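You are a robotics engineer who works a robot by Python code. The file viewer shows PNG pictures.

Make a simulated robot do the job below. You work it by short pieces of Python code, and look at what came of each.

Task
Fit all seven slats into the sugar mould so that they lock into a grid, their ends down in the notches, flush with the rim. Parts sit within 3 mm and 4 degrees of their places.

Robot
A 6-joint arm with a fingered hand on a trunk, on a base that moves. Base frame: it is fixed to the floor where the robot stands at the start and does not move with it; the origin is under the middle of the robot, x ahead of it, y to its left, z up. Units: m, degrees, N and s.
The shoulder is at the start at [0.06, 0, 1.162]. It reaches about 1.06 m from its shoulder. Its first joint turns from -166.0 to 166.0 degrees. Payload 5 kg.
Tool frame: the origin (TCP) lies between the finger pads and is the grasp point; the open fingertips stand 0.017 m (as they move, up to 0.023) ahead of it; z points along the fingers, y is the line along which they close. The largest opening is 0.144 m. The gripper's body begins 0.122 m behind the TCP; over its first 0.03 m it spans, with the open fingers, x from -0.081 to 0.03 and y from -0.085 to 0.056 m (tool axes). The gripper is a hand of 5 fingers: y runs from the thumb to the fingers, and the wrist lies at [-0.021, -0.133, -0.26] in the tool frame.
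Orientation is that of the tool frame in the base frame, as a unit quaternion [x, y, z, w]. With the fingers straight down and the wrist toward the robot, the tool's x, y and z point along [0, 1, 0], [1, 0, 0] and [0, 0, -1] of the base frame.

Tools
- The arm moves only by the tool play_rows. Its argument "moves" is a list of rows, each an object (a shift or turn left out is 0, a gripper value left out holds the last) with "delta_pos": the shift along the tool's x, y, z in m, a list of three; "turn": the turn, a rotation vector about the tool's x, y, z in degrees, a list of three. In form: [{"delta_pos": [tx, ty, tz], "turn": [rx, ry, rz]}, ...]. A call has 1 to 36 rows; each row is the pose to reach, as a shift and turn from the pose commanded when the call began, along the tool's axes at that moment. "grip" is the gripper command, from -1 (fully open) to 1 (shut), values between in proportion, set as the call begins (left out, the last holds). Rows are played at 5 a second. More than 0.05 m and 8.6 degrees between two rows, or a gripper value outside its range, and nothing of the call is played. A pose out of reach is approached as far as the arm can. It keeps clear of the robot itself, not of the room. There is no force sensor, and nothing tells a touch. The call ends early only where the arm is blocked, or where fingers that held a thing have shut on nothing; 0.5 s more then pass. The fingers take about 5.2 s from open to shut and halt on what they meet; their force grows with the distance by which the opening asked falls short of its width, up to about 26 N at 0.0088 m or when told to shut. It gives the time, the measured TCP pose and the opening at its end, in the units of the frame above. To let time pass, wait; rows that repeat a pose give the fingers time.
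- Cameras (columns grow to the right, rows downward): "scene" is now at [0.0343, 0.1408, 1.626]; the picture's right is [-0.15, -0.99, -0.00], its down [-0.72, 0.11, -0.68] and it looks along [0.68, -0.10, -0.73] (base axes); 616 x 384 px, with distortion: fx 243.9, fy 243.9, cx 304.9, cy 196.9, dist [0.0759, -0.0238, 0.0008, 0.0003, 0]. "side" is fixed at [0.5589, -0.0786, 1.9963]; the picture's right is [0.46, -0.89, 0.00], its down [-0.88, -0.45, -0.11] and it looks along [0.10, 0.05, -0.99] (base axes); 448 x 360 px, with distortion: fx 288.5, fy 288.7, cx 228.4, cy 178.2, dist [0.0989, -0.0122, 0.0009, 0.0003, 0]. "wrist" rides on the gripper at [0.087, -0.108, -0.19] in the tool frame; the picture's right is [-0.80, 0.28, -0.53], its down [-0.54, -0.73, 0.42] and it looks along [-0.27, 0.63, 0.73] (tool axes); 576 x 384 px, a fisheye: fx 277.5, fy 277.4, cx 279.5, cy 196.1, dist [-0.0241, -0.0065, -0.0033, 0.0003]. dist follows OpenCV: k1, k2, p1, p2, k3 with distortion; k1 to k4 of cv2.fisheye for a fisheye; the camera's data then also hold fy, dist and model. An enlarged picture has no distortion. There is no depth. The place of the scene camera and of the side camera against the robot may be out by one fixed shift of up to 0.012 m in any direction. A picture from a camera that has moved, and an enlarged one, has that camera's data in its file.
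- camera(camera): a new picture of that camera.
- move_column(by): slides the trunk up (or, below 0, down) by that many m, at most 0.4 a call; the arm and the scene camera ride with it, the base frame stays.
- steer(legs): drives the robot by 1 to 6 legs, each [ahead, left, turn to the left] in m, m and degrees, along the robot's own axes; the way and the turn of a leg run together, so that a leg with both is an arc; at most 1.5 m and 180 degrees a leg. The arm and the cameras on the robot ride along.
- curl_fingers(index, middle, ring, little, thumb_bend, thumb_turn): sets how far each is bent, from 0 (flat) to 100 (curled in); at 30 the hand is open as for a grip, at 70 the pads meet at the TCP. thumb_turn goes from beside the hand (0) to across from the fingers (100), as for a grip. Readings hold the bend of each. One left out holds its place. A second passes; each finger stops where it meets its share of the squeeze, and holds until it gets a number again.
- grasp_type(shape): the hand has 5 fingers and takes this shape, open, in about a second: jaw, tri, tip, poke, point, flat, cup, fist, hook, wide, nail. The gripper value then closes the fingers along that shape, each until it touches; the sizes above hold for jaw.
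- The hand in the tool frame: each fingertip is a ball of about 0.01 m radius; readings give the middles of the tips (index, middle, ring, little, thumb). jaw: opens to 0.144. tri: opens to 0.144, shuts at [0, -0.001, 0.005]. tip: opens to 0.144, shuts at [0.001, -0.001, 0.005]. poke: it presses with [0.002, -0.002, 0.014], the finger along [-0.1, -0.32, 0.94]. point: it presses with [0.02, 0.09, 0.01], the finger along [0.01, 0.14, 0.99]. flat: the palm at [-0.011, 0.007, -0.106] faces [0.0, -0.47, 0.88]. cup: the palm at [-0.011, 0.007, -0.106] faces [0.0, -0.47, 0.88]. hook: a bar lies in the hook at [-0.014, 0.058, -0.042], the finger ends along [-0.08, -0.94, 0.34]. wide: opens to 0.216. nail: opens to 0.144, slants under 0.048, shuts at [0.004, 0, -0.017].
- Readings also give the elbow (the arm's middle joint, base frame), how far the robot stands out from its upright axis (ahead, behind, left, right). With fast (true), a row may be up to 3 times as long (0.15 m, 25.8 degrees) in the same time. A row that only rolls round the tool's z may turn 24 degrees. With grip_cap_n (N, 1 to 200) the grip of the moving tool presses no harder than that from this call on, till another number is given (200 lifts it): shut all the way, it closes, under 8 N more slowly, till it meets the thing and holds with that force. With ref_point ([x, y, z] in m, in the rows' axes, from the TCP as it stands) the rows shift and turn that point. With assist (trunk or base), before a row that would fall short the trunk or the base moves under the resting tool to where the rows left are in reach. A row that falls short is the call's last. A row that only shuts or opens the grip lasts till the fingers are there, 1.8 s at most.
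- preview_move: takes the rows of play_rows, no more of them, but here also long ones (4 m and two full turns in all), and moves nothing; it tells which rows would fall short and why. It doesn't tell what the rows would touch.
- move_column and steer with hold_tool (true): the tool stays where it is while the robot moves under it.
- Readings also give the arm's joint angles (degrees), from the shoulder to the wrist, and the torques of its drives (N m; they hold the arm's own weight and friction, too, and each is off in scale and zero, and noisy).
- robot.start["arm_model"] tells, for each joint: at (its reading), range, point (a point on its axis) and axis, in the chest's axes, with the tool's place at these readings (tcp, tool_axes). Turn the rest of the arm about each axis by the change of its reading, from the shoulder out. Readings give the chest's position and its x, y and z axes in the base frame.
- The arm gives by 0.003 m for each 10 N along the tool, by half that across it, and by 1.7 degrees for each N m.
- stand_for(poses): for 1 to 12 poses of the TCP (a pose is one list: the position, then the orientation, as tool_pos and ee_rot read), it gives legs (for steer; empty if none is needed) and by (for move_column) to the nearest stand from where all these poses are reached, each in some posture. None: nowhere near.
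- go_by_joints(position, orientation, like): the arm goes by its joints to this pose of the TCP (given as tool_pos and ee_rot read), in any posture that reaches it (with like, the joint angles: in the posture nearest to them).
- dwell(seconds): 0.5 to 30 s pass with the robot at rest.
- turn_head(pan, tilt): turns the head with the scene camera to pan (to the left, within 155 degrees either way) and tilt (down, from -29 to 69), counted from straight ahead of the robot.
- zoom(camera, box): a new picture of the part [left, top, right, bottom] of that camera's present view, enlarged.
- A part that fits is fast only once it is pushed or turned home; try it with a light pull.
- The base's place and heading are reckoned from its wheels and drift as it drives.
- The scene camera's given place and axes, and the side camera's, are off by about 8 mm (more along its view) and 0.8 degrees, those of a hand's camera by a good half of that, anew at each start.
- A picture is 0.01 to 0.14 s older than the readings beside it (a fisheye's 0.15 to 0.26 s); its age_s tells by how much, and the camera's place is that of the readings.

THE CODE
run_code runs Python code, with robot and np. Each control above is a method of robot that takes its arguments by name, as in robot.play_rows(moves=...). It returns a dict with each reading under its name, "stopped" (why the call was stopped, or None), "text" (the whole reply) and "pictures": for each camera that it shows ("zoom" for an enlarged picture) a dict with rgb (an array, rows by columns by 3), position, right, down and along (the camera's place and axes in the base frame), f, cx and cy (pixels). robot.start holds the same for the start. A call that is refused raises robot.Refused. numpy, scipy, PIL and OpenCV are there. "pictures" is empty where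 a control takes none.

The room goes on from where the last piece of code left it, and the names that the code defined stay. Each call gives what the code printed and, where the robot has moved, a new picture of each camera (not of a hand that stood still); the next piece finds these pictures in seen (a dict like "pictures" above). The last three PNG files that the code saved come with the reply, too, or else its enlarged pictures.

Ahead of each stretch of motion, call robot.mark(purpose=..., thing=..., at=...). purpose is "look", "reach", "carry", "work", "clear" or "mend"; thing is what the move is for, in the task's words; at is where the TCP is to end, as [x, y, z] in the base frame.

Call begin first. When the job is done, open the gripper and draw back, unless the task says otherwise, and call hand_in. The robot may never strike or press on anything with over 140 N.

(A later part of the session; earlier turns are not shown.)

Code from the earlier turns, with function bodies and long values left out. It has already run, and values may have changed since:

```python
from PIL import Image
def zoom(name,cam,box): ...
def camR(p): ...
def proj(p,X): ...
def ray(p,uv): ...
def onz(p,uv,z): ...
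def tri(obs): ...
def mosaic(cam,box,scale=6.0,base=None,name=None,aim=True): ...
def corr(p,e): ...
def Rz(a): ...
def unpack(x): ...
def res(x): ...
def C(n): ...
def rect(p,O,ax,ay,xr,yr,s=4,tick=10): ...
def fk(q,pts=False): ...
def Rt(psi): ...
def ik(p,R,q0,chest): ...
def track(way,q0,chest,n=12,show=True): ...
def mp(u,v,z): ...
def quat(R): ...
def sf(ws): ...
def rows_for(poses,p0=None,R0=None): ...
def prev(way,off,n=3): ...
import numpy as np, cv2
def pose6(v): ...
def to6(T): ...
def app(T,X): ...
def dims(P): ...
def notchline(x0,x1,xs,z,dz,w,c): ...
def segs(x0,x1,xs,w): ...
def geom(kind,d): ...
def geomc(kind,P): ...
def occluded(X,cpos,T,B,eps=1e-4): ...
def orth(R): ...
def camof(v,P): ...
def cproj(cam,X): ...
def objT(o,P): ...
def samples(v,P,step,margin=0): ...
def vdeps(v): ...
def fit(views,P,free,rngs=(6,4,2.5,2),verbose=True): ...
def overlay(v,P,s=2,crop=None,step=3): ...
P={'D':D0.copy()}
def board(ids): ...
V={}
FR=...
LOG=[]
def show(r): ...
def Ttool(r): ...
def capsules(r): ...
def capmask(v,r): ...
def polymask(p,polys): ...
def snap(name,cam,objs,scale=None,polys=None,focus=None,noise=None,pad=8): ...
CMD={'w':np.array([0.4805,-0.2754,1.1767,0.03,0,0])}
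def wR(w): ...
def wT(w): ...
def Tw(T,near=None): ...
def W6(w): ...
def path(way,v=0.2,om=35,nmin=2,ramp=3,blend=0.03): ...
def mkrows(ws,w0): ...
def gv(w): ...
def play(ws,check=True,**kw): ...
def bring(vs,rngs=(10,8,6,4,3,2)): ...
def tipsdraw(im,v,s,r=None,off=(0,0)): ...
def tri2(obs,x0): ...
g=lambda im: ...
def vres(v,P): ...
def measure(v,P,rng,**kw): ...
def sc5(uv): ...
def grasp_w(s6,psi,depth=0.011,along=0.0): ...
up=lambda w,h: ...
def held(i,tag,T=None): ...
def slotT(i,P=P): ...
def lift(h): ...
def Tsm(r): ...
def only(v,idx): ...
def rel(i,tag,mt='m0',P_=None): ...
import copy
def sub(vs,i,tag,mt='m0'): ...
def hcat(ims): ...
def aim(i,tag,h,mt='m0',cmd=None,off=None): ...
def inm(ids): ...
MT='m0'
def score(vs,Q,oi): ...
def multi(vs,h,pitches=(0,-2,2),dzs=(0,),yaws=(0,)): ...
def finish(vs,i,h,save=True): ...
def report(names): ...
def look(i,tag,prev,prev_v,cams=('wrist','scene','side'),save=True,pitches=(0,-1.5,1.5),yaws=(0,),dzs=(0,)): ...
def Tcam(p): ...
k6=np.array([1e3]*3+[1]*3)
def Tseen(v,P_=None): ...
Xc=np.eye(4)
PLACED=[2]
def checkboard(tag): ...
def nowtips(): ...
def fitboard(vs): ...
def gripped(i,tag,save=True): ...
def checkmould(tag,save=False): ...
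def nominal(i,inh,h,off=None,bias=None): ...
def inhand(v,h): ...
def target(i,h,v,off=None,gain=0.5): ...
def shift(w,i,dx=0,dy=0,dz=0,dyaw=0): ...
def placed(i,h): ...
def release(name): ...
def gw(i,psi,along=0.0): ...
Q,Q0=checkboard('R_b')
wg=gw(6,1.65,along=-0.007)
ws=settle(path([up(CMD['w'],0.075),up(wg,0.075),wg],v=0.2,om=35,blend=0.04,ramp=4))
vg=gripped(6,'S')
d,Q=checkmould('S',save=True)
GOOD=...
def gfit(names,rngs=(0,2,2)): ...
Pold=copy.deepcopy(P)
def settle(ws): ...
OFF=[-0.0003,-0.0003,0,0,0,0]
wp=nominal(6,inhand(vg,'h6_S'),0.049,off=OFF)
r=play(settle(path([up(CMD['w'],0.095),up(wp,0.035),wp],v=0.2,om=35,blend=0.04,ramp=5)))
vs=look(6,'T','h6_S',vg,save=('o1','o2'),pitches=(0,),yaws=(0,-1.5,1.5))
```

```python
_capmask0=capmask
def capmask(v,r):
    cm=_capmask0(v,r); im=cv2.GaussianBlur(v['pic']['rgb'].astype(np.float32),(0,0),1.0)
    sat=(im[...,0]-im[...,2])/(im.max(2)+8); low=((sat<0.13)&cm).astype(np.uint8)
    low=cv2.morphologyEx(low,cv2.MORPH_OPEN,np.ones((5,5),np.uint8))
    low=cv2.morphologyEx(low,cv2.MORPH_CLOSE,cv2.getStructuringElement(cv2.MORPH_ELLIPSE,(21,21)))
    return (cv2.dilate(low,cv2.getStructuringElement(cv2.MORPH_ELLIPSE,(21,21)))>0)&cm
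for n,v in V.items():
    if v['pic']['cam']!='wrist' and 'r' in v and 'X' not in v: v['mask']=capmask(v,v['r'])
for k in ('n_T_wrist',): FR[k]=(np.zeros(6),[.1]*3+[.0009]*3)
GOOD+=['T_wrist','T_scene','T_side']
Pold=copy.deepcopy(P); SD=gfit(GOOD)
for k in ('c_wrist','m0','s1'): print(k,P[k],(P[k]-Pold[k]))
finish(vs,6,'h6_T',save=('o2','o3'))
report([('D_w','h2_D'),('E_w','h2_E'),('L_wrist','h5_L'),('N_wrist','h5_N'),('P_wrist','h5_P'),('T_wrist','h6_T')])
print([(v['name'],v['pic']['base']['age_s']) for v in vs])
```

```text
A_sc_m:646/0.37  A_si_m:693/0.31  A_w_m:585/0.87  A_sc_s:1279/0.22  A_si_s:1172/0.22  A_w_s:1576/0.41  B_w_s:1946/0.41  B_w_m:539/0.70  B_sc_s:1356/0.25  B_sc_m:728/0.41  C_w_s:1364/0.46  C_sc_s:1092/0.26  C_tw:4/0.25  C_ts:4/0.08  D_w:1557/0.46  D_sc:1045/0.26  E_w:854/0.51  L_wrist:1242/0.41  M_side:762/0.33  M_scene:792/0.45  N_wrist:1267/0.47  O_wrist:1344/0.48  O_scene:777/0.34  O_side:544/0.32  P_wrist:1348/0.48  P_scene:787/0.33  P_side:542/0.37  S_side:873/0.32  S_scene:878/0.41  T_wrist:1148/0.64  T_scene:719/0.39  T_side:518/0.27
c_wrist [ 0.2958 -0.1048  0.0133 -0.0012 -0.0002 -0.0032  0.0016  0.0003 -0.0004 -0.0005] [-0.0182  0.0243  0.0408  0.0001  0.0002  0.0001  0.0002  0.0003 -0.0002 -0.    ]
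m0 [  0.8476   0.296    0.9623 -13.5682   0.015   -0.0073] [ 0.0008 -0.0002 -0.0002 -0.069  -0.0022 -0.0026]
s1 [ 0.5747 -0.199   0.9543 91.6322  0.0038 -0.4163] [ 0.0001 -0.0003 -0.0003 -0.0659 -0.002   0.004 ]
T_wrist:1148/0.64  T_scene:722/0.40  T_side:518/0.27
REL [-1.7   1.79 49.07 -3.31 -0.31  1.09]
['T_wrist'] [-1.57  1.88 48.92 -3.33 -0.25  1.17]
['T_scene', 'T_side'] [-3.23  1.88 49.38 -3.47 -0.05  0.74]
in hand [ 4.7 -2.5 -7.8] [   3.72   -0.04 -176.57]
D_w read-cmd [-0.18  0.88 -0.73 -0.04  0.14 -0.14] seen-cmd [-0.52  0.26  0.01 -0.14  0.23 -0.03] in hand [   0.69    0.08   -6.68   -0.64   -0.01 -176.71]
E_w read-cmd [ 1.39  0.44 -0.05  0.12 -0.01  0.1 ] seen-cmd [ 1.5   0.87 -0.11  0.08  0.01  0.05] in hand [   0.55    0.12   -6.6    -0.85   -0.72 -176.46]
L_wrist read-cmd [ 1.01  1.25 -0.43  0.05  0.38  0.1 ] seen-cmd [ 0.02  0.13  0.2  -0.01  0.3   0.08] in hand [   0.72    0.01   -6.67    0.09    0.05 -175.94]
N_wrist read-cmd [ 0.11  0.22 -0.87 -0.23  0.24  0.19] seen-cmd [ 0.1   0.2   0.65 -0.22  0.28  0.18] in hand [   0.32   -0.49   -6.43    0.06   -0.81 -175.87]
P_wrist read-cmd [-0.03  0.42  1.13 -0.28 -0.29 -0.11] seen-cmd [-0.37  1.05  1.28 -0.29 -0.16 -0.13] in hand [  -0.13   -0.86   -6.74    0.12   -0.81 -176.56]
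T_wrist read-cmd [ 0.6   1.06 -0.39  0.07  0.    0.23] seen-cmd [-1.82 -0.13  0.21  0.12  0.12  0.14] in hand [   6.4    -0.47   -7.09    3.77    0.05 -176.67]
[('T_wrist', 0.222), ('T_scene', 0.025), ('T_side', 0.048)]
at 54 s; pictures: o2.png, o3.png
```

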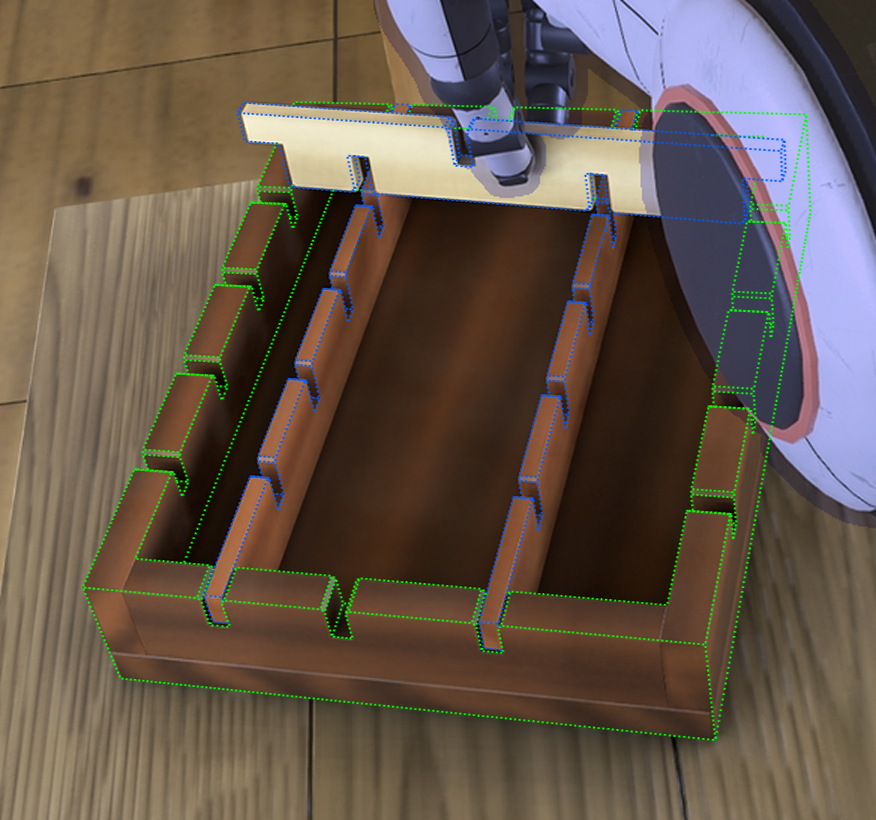

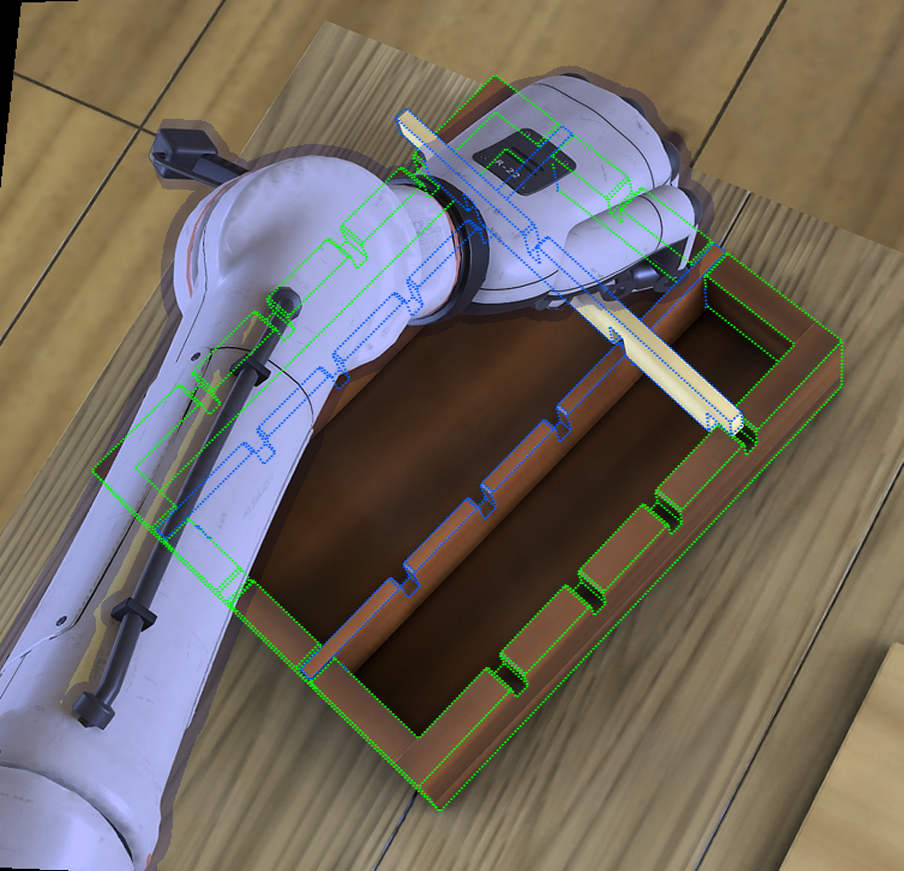

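```python
def report(names):
    for n,h in names:
        v=V[n]; c=v['r']['cmd']
        print(n,'read-cmd',((Tw(Ttool(v['r']),c[3])-c)*k6).round(1)[:3],'camplace-cmd',((Tw(Tcam(v['pic']['base'])@np.linalg.inv(Xc),c[3])-c)*k6).round(1)[:3],'seen-cmd',((Tw(Tseen(v),c[3])-c)*k6).round(2),'in hand',(to6(np.linalg.inv(Tseen(v))@pose6(P[h]))*k6).round(2) if h else '')
report([('E_w',None),('N_wrist',None),('P_wrist',None),('T_wrist',None)])
w0=target(6,'h6_T',vs[0],off=OFF,gain=0.6); c=CMD['w'].copy(); e=up(w0,0.0468)
r=play([c+(e-c)*t for t in (0.25,0.65,0.92,0.99,1)])
vs=look(6,'U','h6_T',vs[0],save=('o2',),pitches=(0,),yaws=(0,-1,1))
```

```text
E_w read-cmd [ 1.4  0.4 -0.1] camplace-cmd [ 1.2  0.9 -0.9] seen-cmd [ 1.5   0.87 -0.11  0.08  0.01  0.05] in hand 
N_wrist read-cmd [ 0.1  0.2 -0.9] camplace-cmd [-0.6  0.8 -0.3] seen-cmd [ 0.1   0.2   0.65 -0.22  0.28  0.18] in hand 
P_wrist read-cmd [-0.   0.4  1.1] camplace-cmd [-0.2  1.   0.7] seen-cmd [-0.37  1.05  1.28 -0.29 -0.16 -0.13] in hand 
T_wrist read-cmd [ 0.6  1.1 -0.4] camplace-cmd [-0.2 -0.7  1.7] seen-cmd [-1.82 -0.13  0.21  0.12  0.12  0.14] in hand 
aim-nominal [ 1.41  0.83  0.12 -0.12 -0.12 -0.14]
t 55.6 stopped None pos [0.9371, 0.2689, 1.0019] ypr [-9.8  -3.71 -0.58] w 0.0025
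   tips [[0.0126, 0.0114, 0.0039], [-0.0133, 0.0089, 0.0042], [-0.0358, -0.0062, -0.0926], [-0.0527, -0.007, -0.1004], [0.0001, -0.0128, 0.0035]] bend [69.0, 70.0, 100.0, 100.0, 69.0, 100.0]
   q [-18.9, 43.8, 0.0, 70.6, -45.1, 39.2, 42.4] tq [0.75, -38.44, 0.73, -18.26, -1.18, -1.76, -0.19] chest [0.0992, 0.0608, 1.1617]
   rows 5 read-cmd mm [1.1 0.9 0. ] deg [ 0.07 -0.34 -0.22]
scores [231, 231, 231]
U_wrist:1188/0.61  U_scene:740/0.37  U_side:537/0.43
REL [-2.51  0.37 47.24 -0.33  0.3  -0.06]
['U_wrist'] [-2.53  0.15 47.03 -0.49  0.25  0.43]
['U_scene', 'U_side'] [-2.4   0.12 47.32  0.1   0.45 -0.45]
in hand [ 3.  -3.4 -7.9] [   4.07    0.01 -176.3 ]
U_wrist read-cmd [1.1 0.9 0. ] camplace-cmd [-1.4  0.1  0.1] seen-cmd [-2.48 -1.79  0.98 -0.49  0.17 -0.16] in hand [   6.28   -0.46   -6.8     3.53    0.01 -176.82]
at 56 s; pictures: scene, wrist, side, o2.png
```

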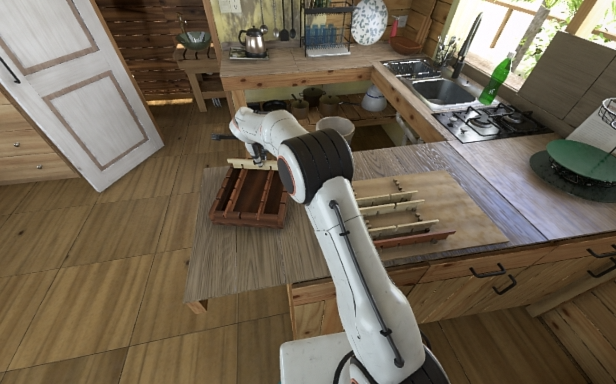

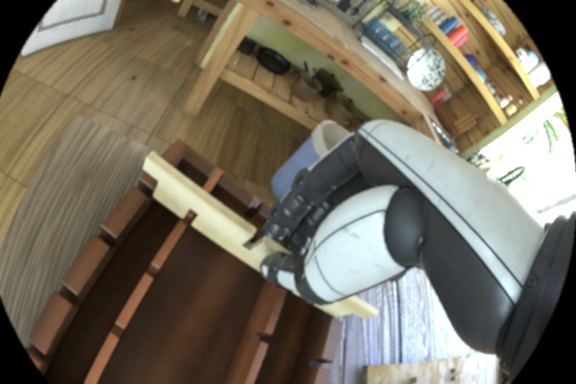

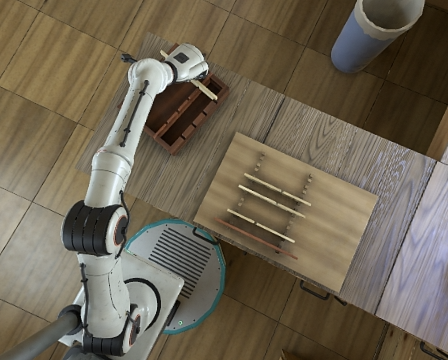

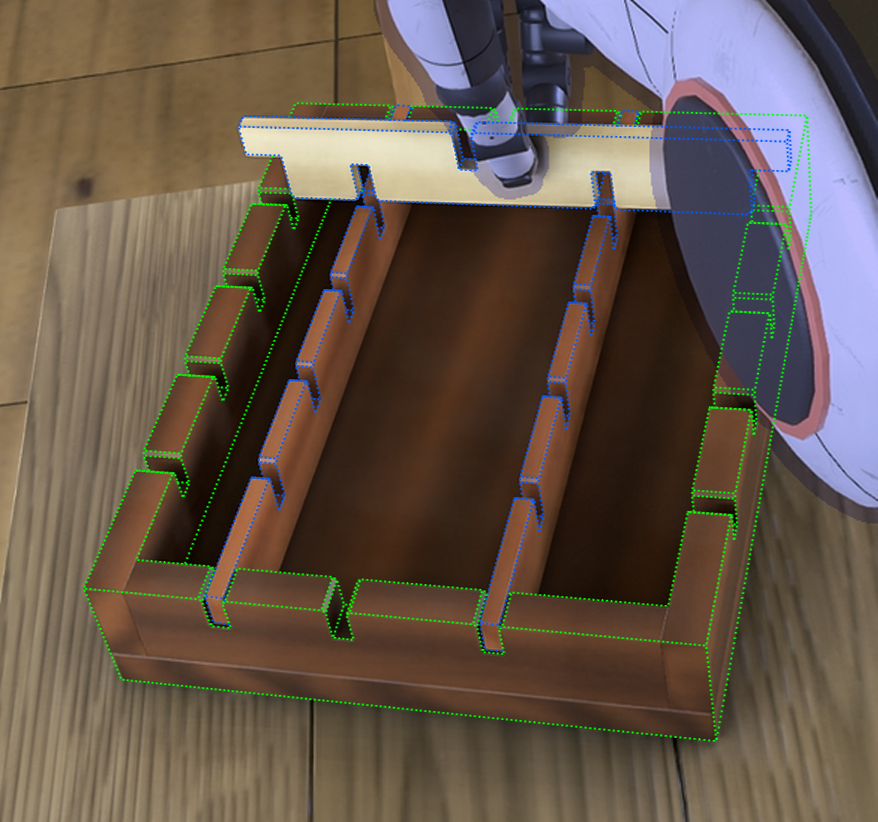

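```python
def aimrel(i,x,off=None):
    x=np.array(x,float)/k6; S=pose6(P[MT])@slotT(i); O=pose6(off) if off is not None else np.eye(4)
    return Tw(S@O@np.linalg.inv(S@pose6(x))@wT(CMD['w']))
w0=aimrel(6,[-2.45,0.13,47.2,0.03,0.38,-0.1],OFF)
r=play([up(w0,h*1e-3) for h in (46.8,45,41,36,32,30.2,30,30)])
vs=look(6,'V','h6_U',vs[0],save=('o2',),pitches=(0,-1.5,1.5),yaws=(0,))
```

```text
t 57.3 stopped None pos [0.9364, 0.272, 0.9831] ypr [-9.74 -3.02 -0.15] w 0.0015
   tips [[0.0126, 0.0114, 0.0039], [-0.011, 0.0094, 0.0047], [-0.0358, -0.0062, -0.0926], [-0.0527, -0.007, -0.1004], [0.0001, -0.0128, 0.0035]] bend [70.0, 70.0, 100.0, 100.0, 69.0, 100.0]
   q [-18.8, 45.4, 0.0, 70.5, -44.8, 37.9, 43.5] tq [0.64, -38.73, 0.67, -18.24, -1.17, -1.8, -0.18] chest [0.0993, 0.0608, 1.1617]
   rows 8 read-cmd mm [-0.5  2.  -1.5] deg [ 0.18  0.27 -0.18]
scores [247, 247, 247]
V_wrist:1195/0.81  V_scene:716/0.35  V_side:527/0.35
REL [ 0.1   0.36 28.79  1.02 -0.06 -0.72]
['V_wrist'] [-0.04  0.2  28.89  1.04 -0.19 -0.5 ]
['V_scene', 'V_side'] [ 0.15  0.59 28.6   1.09 -0.1  -1.05]
in hand [ 2.7 -2.1 -8.1] [   2.81    0.06 -177.68]
V_wrist read-cmd [-0.5  2.  -1.5] camplace-cmd [-1.4  0.  -0.9] seen-cmd [-2.25 -1.93 -0.05  0.05  0.32 -0.16] in hand [   6.87   -1.07   -6.61    2.68    0.05 -177.73]
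at 57 s; pictures: scene, wrist, side, o2.png
```

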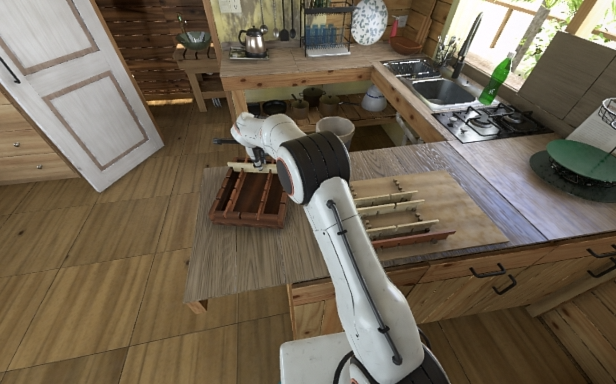

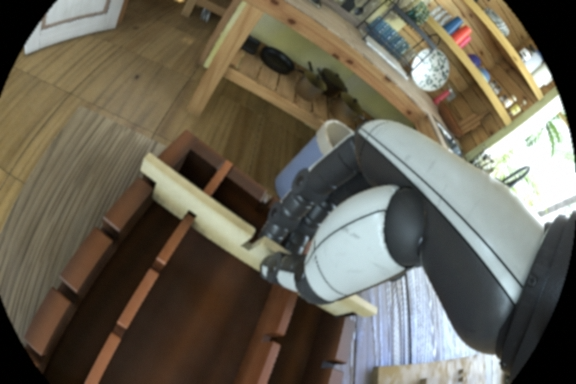

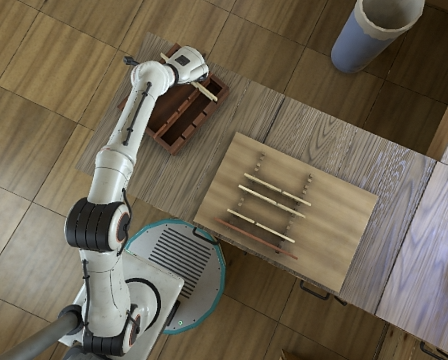

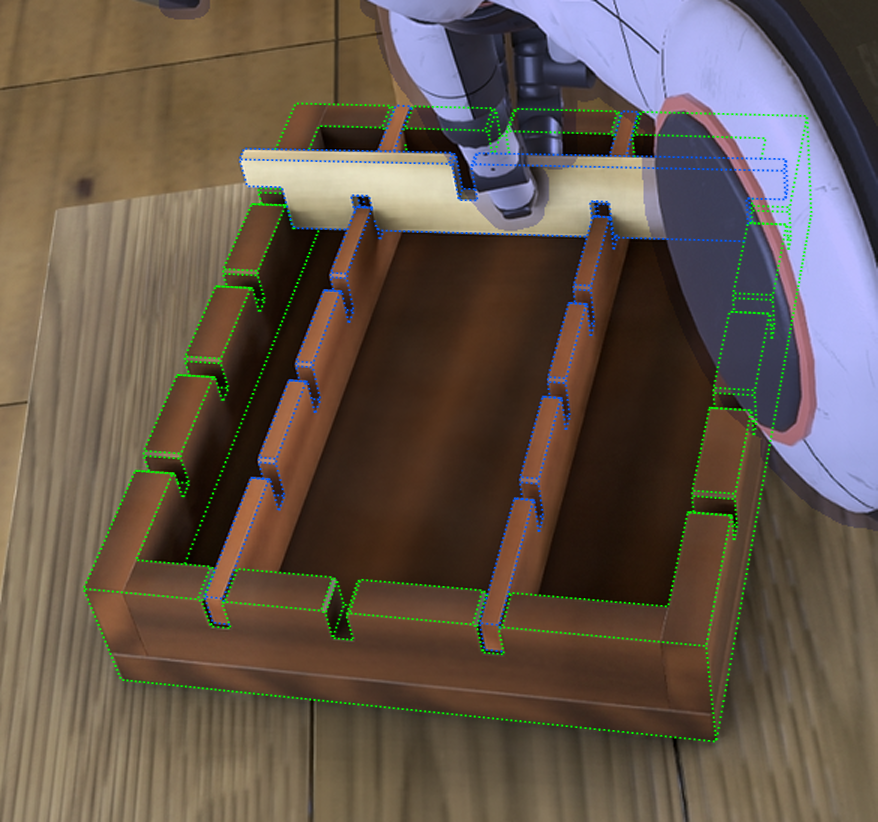

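```python
w0=aimrel(6,[0.05,0.4,28.75,1.05,-0.1,-0.75],[-0.1e-3,-0.3e-3,0,0,0,0])
c=CMD['w'].copy(); e=up(w0,0.0235)
r=play([c+(e-c)*t for t in (0.4,0.85,0.99,1,1)])
vs=look(6,'W','h6_V',vs[0],save=('o3',),pitches=(0,-1.5,1.5),yaws=(0,))
```

```text
t 58.4 stopped None pos [0.937, 0.2704, 0.98] ypr [-10.63  -2.47  -0.26] w 0.0023
   tips [[0.013, 0.0106, 0.0049], [-0.0142, 0.0081, 0.0046], [-0.0358, -0.0062, -0.0926], [-0.0527, -0.007, -0.1004], [0.0001, -0.0128, 0.0035]] bend [69.0, 71.0, 100.0, 100.0, 69.0, 100.0]
   q [-18.9, 46.2, 0.0, 69.5, -44.9, 39.1, 43.6] tq [0.6, -39.09, 0.31, -18.57, -1.14, -1.61, -0.22] chest [0.0994, 0.0608, 1.1617]
   rows 5 read-cmd mm [-0.3  0.7  0.7] deg [ 0.33  0.07 -0.22]
scores [262, 263, 112]
W_wrist:1194/0.63  W_scene:702/0.35  W_side:526/0.33
REL [-0.    0.28 23.87 -2.23  0.09 -1.18]
['W_wrist'] [ 0.    0.15 23.71 -2.23  0.07 -1.03]
['W_scene', 'W_side'] [-0.01  0.44 24.01 -2.31  0.16 -1.54]
in hand [ 4.  -3.1 -6.3] [   5.16   -0.06 -178.69]
W_wrist read-cmd [-0.3  0.7  0.7] camplace-cmd [-0.9  1.7  1.7] seen-cmd [-2.71 -1.29  0.29  0.26  0.15 -0.24] in hand [   6.44   -1.11   -6.63    5.09   -0.04 -178.77]
at 58 s; pictures: scene, wrist, side, o3.png
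```

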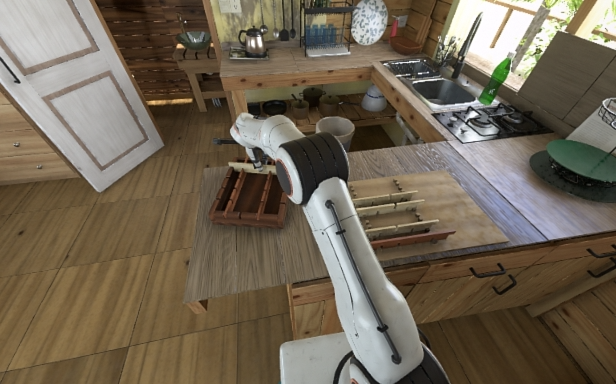

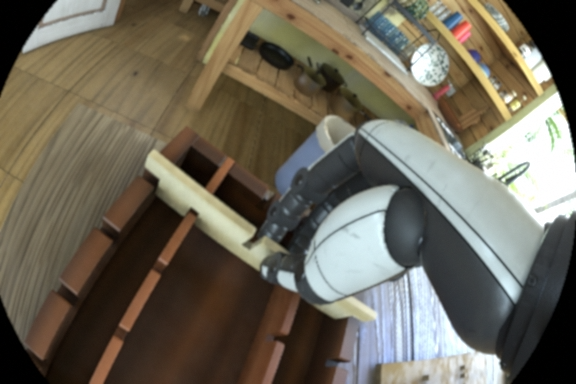

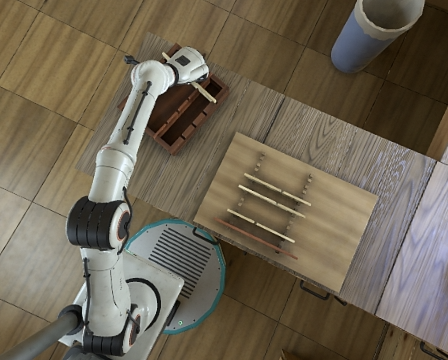

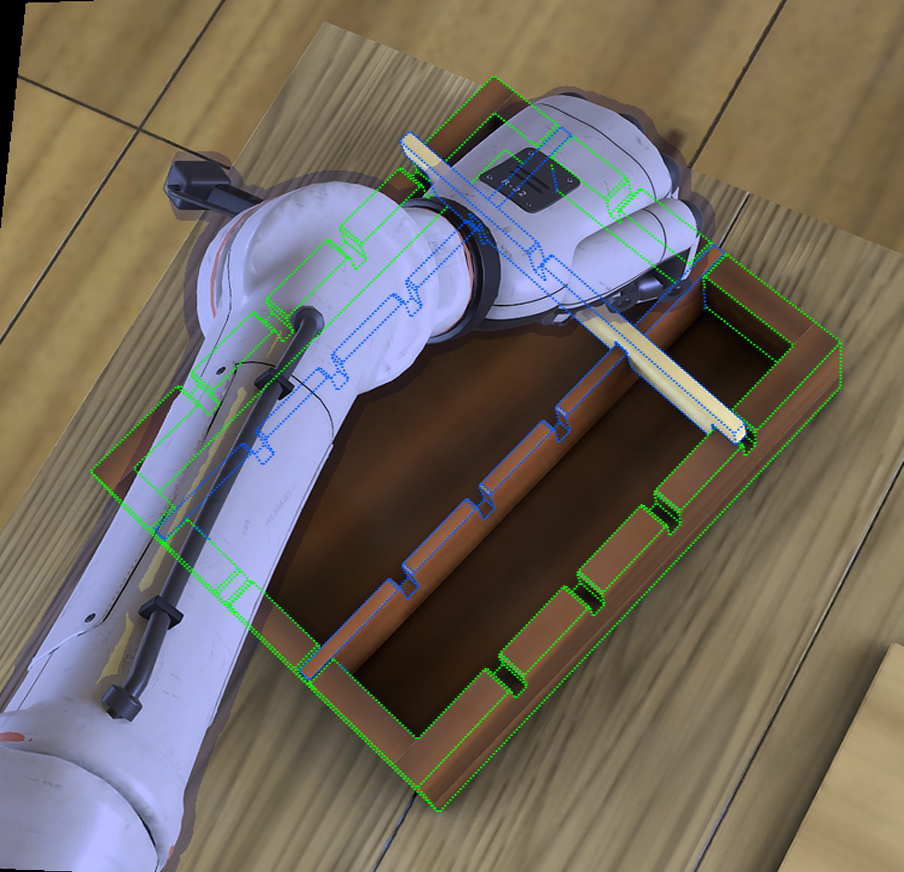

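```python
def fitplaced(tag,h):
    vs_=[dict(V[tag+'_'+c]) for c in ('wrist','scene','side')]; Q=copy.deepcopy(P)
    fr={'p%d'%i:(P['p%d'%i].copy(),[.001,.001,.0005,.3,.1,2]) for i in PLACED}; fr[h]=FR[h]
    for v in vs_[:2]: fr[v['noise']]=(Q[v['noise']].copy(),[.1]*3+[.001]*3)
    fit(vs_,Q,fr,rngs=(3,2),verbose=False)
    for i in PLACED: print(tag,'slat',i,(to6(np.linalg.inv(slotT(i))@pose6(Q['p%d'%i]))*k6).round(2))
    Q2=copy.deepcopy(P); fit([only(vs_[2],[0])],Q2,{MT:(P[MT].copy(),[.01,.01,0,2,0,0])},rngs=(4,2),verbose=False); print('   mould',((Q2[MT]-P[MT])*k6).round(2))
    return Q
for t in 'UVW': fitplaced(t,'h6_'+t)
a=mosaic('wrist',[135,140,325,300],scale=5)
Image.fromarray(g(a['rgb'])).save('o1.png')
Image.fromarray(np.vstack([cv2.resize(g(V[t+'_scene']['pic']['rgb'][60:190,140:480]),None,fx=4,fy=4,interpolation=cv2.INTER_CUBIC) for t in 'VW'])).save('o2.png')
for r_ in LOG[-6:]: print(r_['grip_width'],np.array(r_['fingertips'])[[0,1,4]].ravel()*1e3)
```

```text
U slat 2 [-0.81  0.62 -0.15  0.02  0.   -0.59]
U slat 5 [-0.53  0.48 -0.03  0.07  0.07 -1.37]
   mould [0.1  0.02 0.   0.02 0.   0.  ]
V slat 2 [-0.75  0.27  0.01  0.03  0.02 -0.06]
V slat 5 [-0.51  0.45 -0.02  0.09  0.06 -1.09]
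   mould [0.14 0.05 0.   0.   0.   0.  ]
W slat 2 [-0.8   0.65 -0.1  -0.    0.03 -0.61]
W slat 5 [-0.49  0.41  0.04  0.08  0.07 -1.11]
   mould [0.13 0.03 0.   0.   0.   0.  ]
0.0182 [ 12.6  19.3   5.3 -13.4  18.8   6.5   0.3 -20.    3.4]
0.0028 [ 12.6  11.4   3.9 -10.5   9.7   5.    0.1 -12.8   3.5]
0.0025 [ 12.6  11.4   3.9 -13.3   8.9   4.2   0.1 -12.8   3.5]
0.0025 [ 12.6  11.4   3.9 -13.3   8.9   4.2   0.1 -12.8   3.5]
0.0015 [ 12.6  11.4   3.9 -11.    9.4   4.7   0.1 -12.8   3.5]
0.0023 [ 13.   10.6   4.9 -14.2   8.1   4.6   0.1 -12.8   3.5]
at 58 s; pictures: o1.png, o2.png
```

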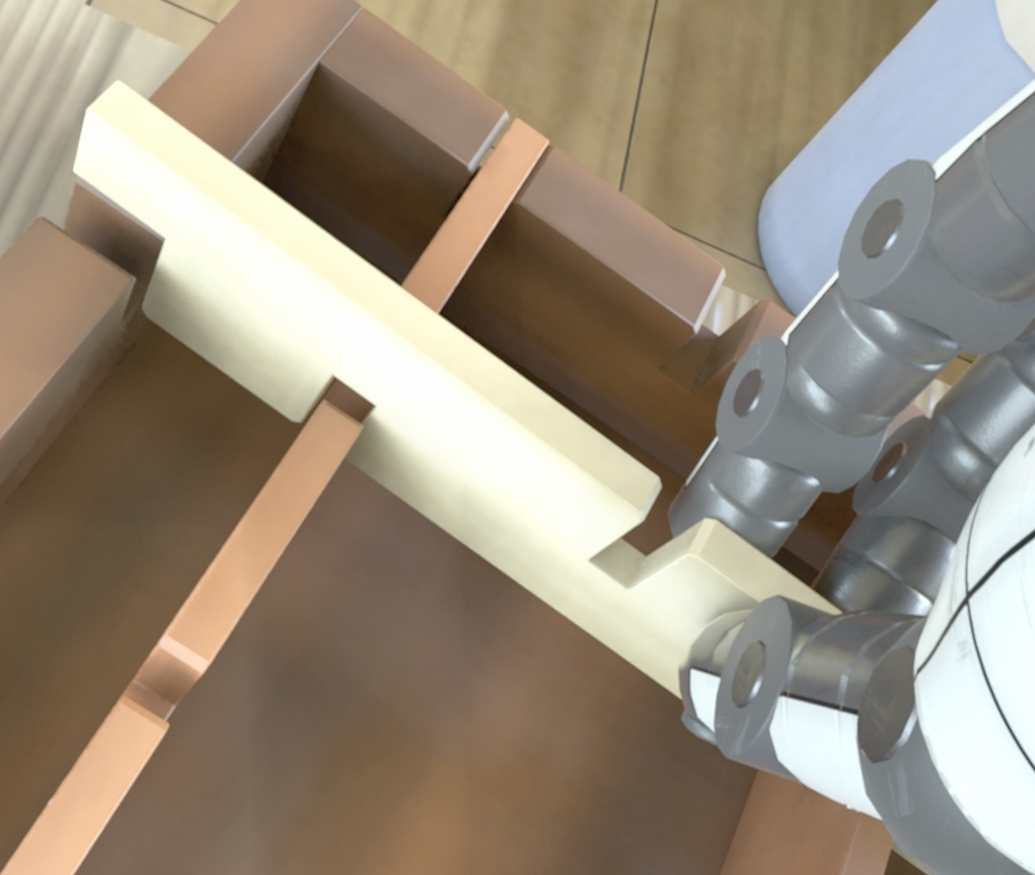

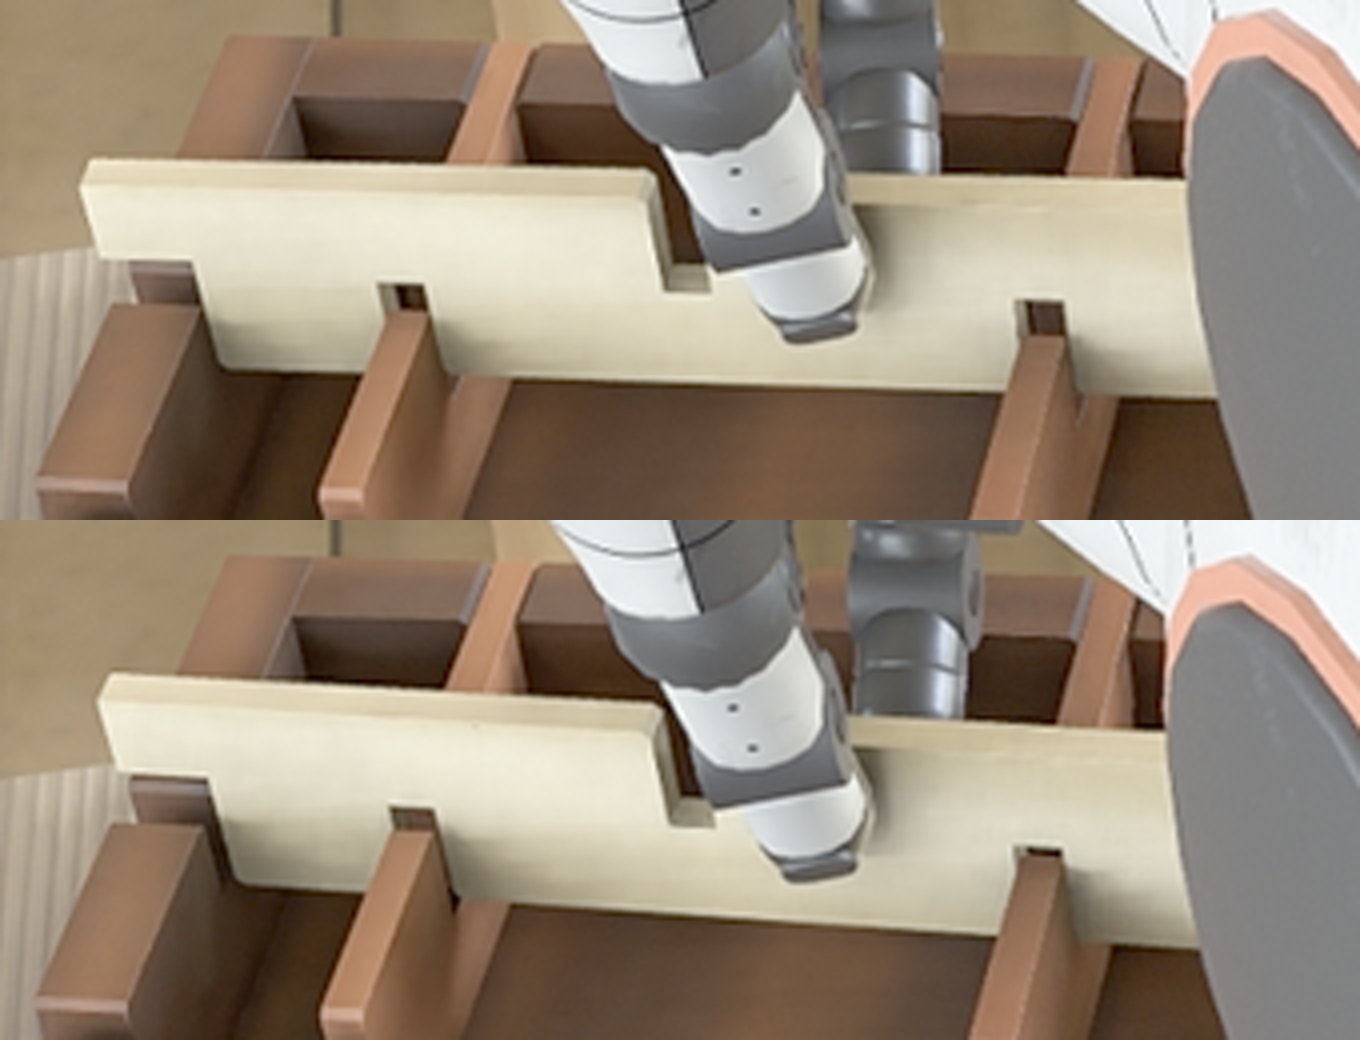

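```python
def handcrop(n,size=380,f=1100):
    p=V[n]['pic']; B=p['baseR']; al=np.array([0.05,0.1,1.]); al/=np.linalg.norm(al); ri=np.cross([0,1,0],al); ri/=np.linalg.norm(ri); Rv=np.array([ri,np.cross(al,ri),al])@B
    Kv=np.array([[f,0,size/2],[0,f,size/2],[0,0,1]]); K=np.array([[p['f'],0,p['cx']],[0,p['f'],p['cy']],[0,0,1]])
    im=g(cv2.warpPerspective(p['rgb'],Kv@Rv@camR(p).T@np.linalg.inv(K),(size,size),flags=cv2.INTER_CUBIC))
    for x in range(40,size,40):
        for y in range(40,size,40): cv2.circle(im,(x,y),1,(255,0,0),-1)
    cv2.putText(im,n,(5,18),0,0.6,(0,0,255),2); return im
ns=['D_w','E_w','H_wrist','L_wrist','N_wrist','Q_wrist','R_wrist','S_wrist','T_wrist','U_wrist','V_wrist','W_wrist']
Image.fromarray(np.vstack([hcat([handcrop(n) for n in ns[i:i+4]]) for i in (0,4,8)])).save('o1.png')
```

```text
at 58 s; pictures: o1.png
```

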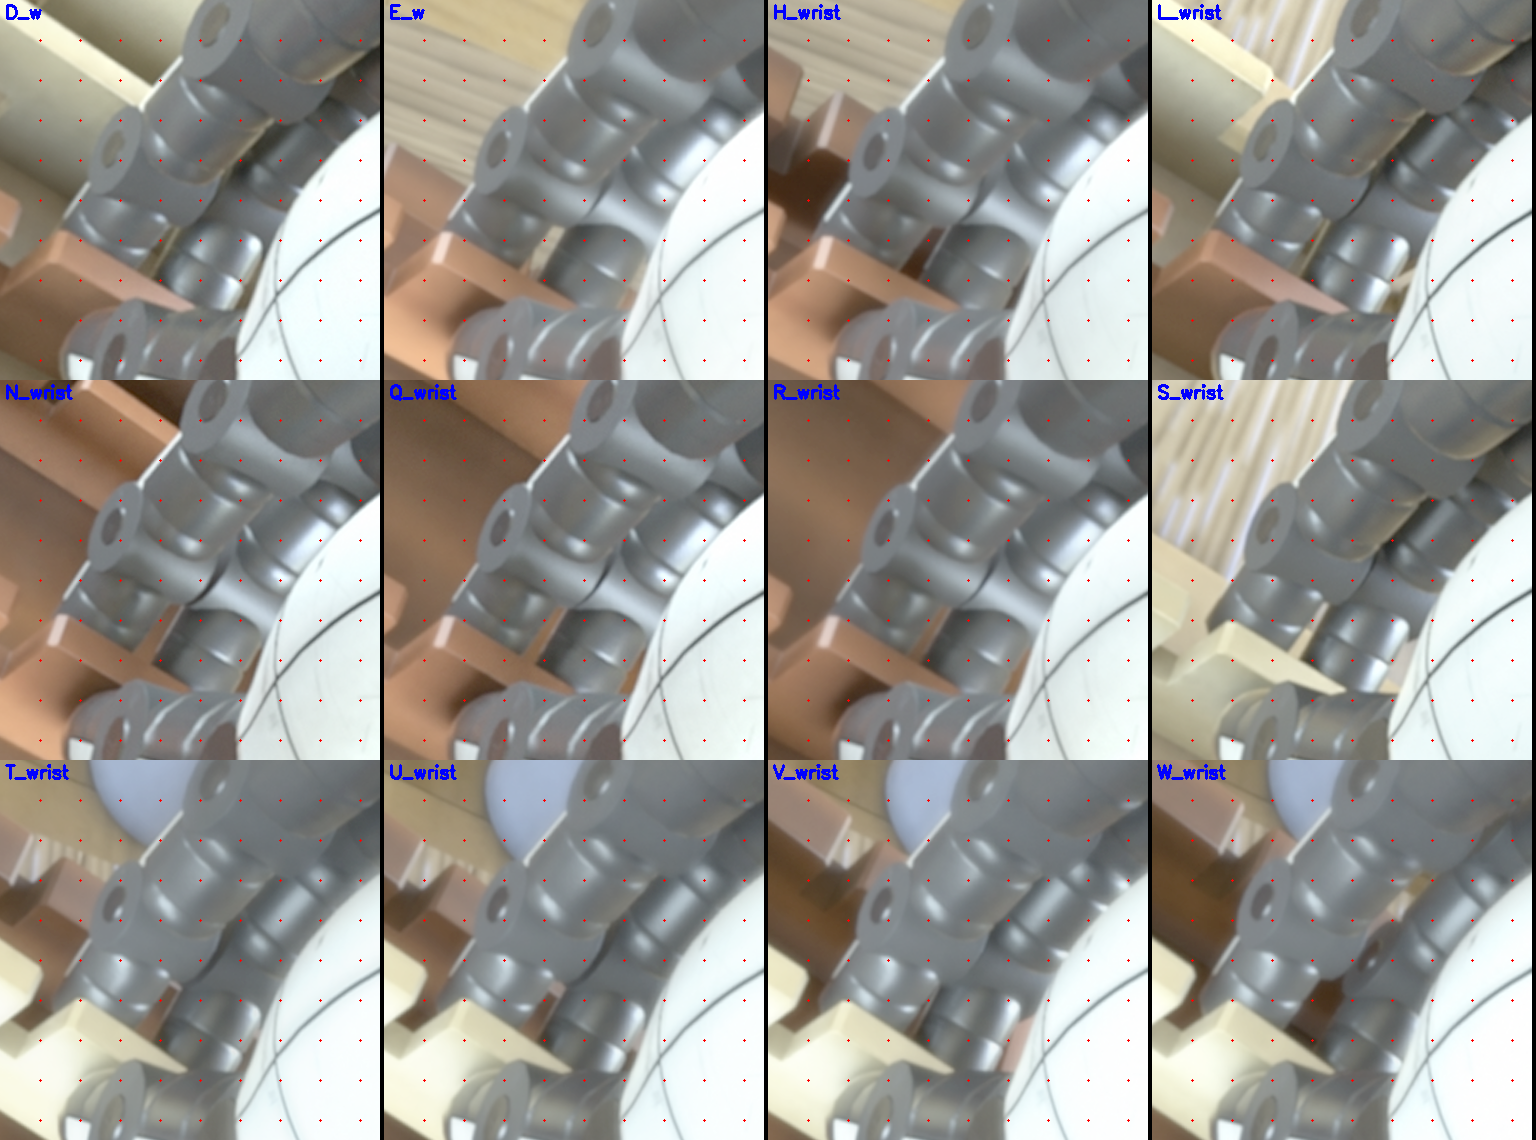

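```python
r=play([CMD['w'].copy()]*3,grip_cap_n=10)
vs=look(6,'X','h6_W',vs[0],save=('o3',),pitches=(0,),yaws=(0,1.5,3,4.5,-1.5))
Image.fromarray(hcat([handcrop(n) for n in ('V_wrist','W_wrist','X_wrist')])).save('o1.png')
```

```text
t 59.5 stopped None pos [0.937, 0.2706, 0.9801] ypr [-10.63  -2.47  -0.26] w 0.0021
   tips [[0.0122, 0.011, 0.0059], [-0.0116, 0.0081, 0.005], [-0.0358, -0.0062, -0.0926], [-0.0527, -0.007, -0.1004], [-0.0013, -0.0157, 0.0052]] bend [70.0, 70.0, 100.0, 100.0, 69.0, 100.0]
   q [-18.9, 46.2, 0.0, 69.5, -44.9, 39.1, 43.6] tq [1.17, -38.84, 0.72, -18.37, -1.04, -1.68, -0.23] chest [0.0994, 0.0608, 1.1617]
   rows 3 read-cmd mm [-0.3  0.9  0.8] deg [ 0.33  0.07 -0.22]
scores [259, 258, 97, 89, 260]
X_wrist:1217/0.62  X_scene:707/0.34  X_side:521/0.39
REL [-0.75  1.28 23.61 -1.75 -0.2  -2.78]
['X_wrist'] [-1.03  1.37 23.83 -1.56 -0.5  -2.87]
['X_scene', 'X_side'] [-0.83  1.47 23.76 -1.83 -0.09 -2.76]
in hand [ 3.1 -4.1 -6. ] [  4.69   0.25 179.72]
X_wrist read-cmd [-0.3  0.9  0.8] camplace-cmd [-0.8  1.9  1.8] seen-cmd [-2.61 -1.19  0.57  0.27  0.15 -0.26] in hand [  5.62  -2.24  -6.13   4.62   0.29 179.64]
at 59 s; pictures: scene, wrist, side, o3.png, o1.png
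```

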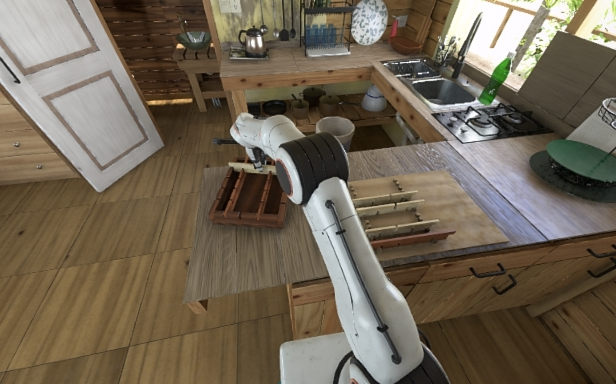

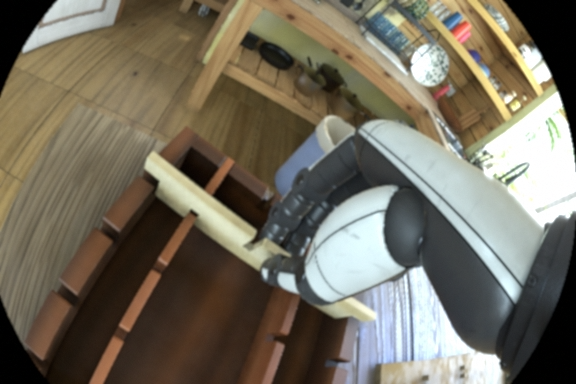

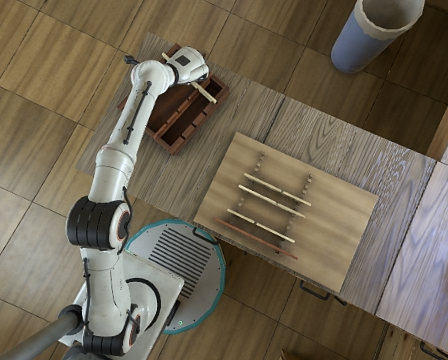

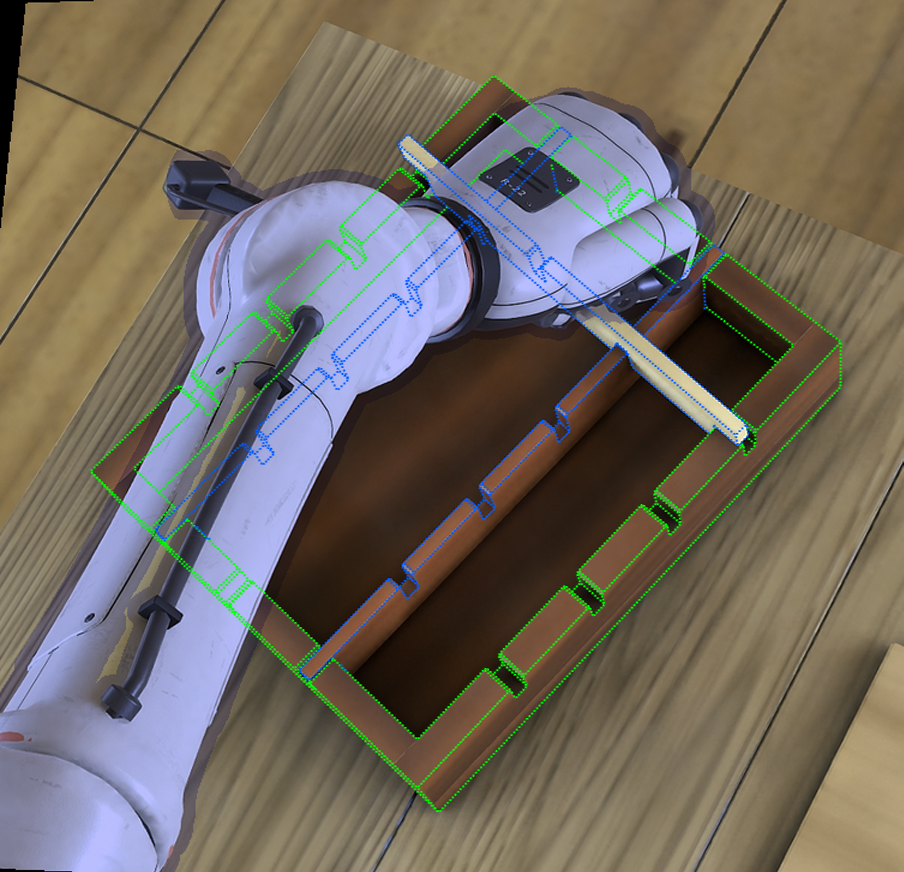

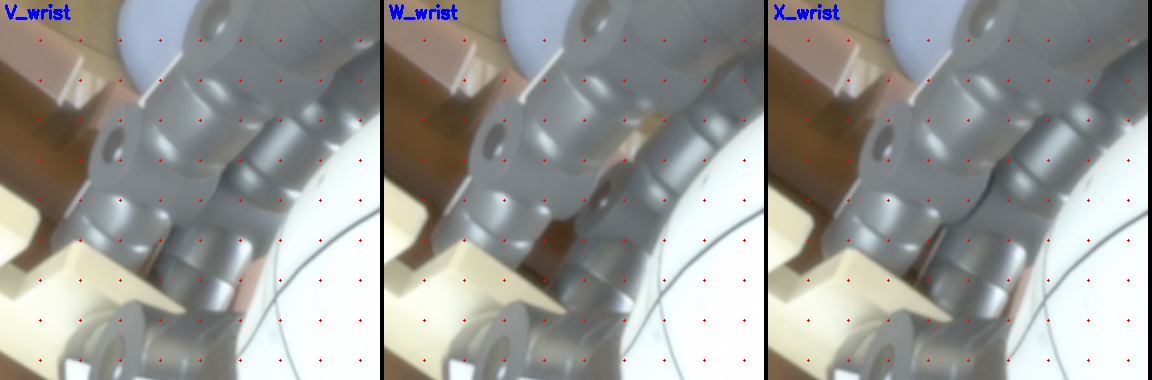

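```python
w0=aimrel(6,[-0.85,1.4,23.7,-1.8,-0.15,-2.8],[-0.3e-3,-0.3e-3,0,0,0,0]); print(w0)
c=CMD['w'].copy(); e=up(w0,0.0232)
r=play([c+(e-c)*t for t in (0.3,0.7,0.97,1,1)])
vs=look(6,'Y','h6_X',vs[0],save=False,pitches=(0,),yaws=(0,1.5,-1.5))
Image.fromarray(hcat([handcrop(n) for n in ('W_wrist','X_wrist','Y_wrist')])).save('o1.png')
```

```text
[ 0.9389  0.27    0.9554 -9.1623  0.2618  0.0311]
t 60.7 stopped None pos [0.9384, 0.2708, 0.9788] ypr [-9.08  0.32 -0.03] w 0.0021
   tips [[0.0122, 0.011, 0.0059], [-0.0122, 0.0088, 0.0045], [-0.0358, -0.0062, -0.0926], [-0.0527, -0.007, -0.1004], [-0.0013, -0.0157, 0.0052]] bend [69.0, 70.0, 100.0, 100.0, 69.0, 100.0]
   q [-18.0, 47.8, 0.0, 66.0, -38.7, 41.7, 34.8] tq [1.33, -40.0, 0.35, -17.56, -1.07, -1.76, -0.21] chest [0.0993, 0.0609, 1.1617]
   rows 5 read-cmd mm [-0.5  0.8  0.2] deg [ 0.08  0.06 -0.06]
scores [259, 257, 259]
Y_wrist:1261/0.64  Y_scene:714/0.34  Y_side:508/0.32
REL [-0.43 -0.89 22.69 -0.47  0.51  0.21]
['Y_wrist'] [-0.61 -0.99 22.74 -0.43  0.37  0.34]
['Y_scene', 'Y_side'] [-0.54 -0.17 23.08 -0.28  0.42 -0.29]
in hand [ 3.  -3.4 -6.2] [  4.96  -0.47 179.9 ]
Y_wrist read-cmd [-0.5  0.8  0.2] camplace-cmd [-0.8  0.   1. ] seen-cmd [-2.09 -1.75  0.26 -0.07  0.05 -0.17] in hand [  5.74  -2.32  -6.13   4.81  -0.36 179.93]
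at 61 s; pictures: scene, wrist, side, o1.png
```

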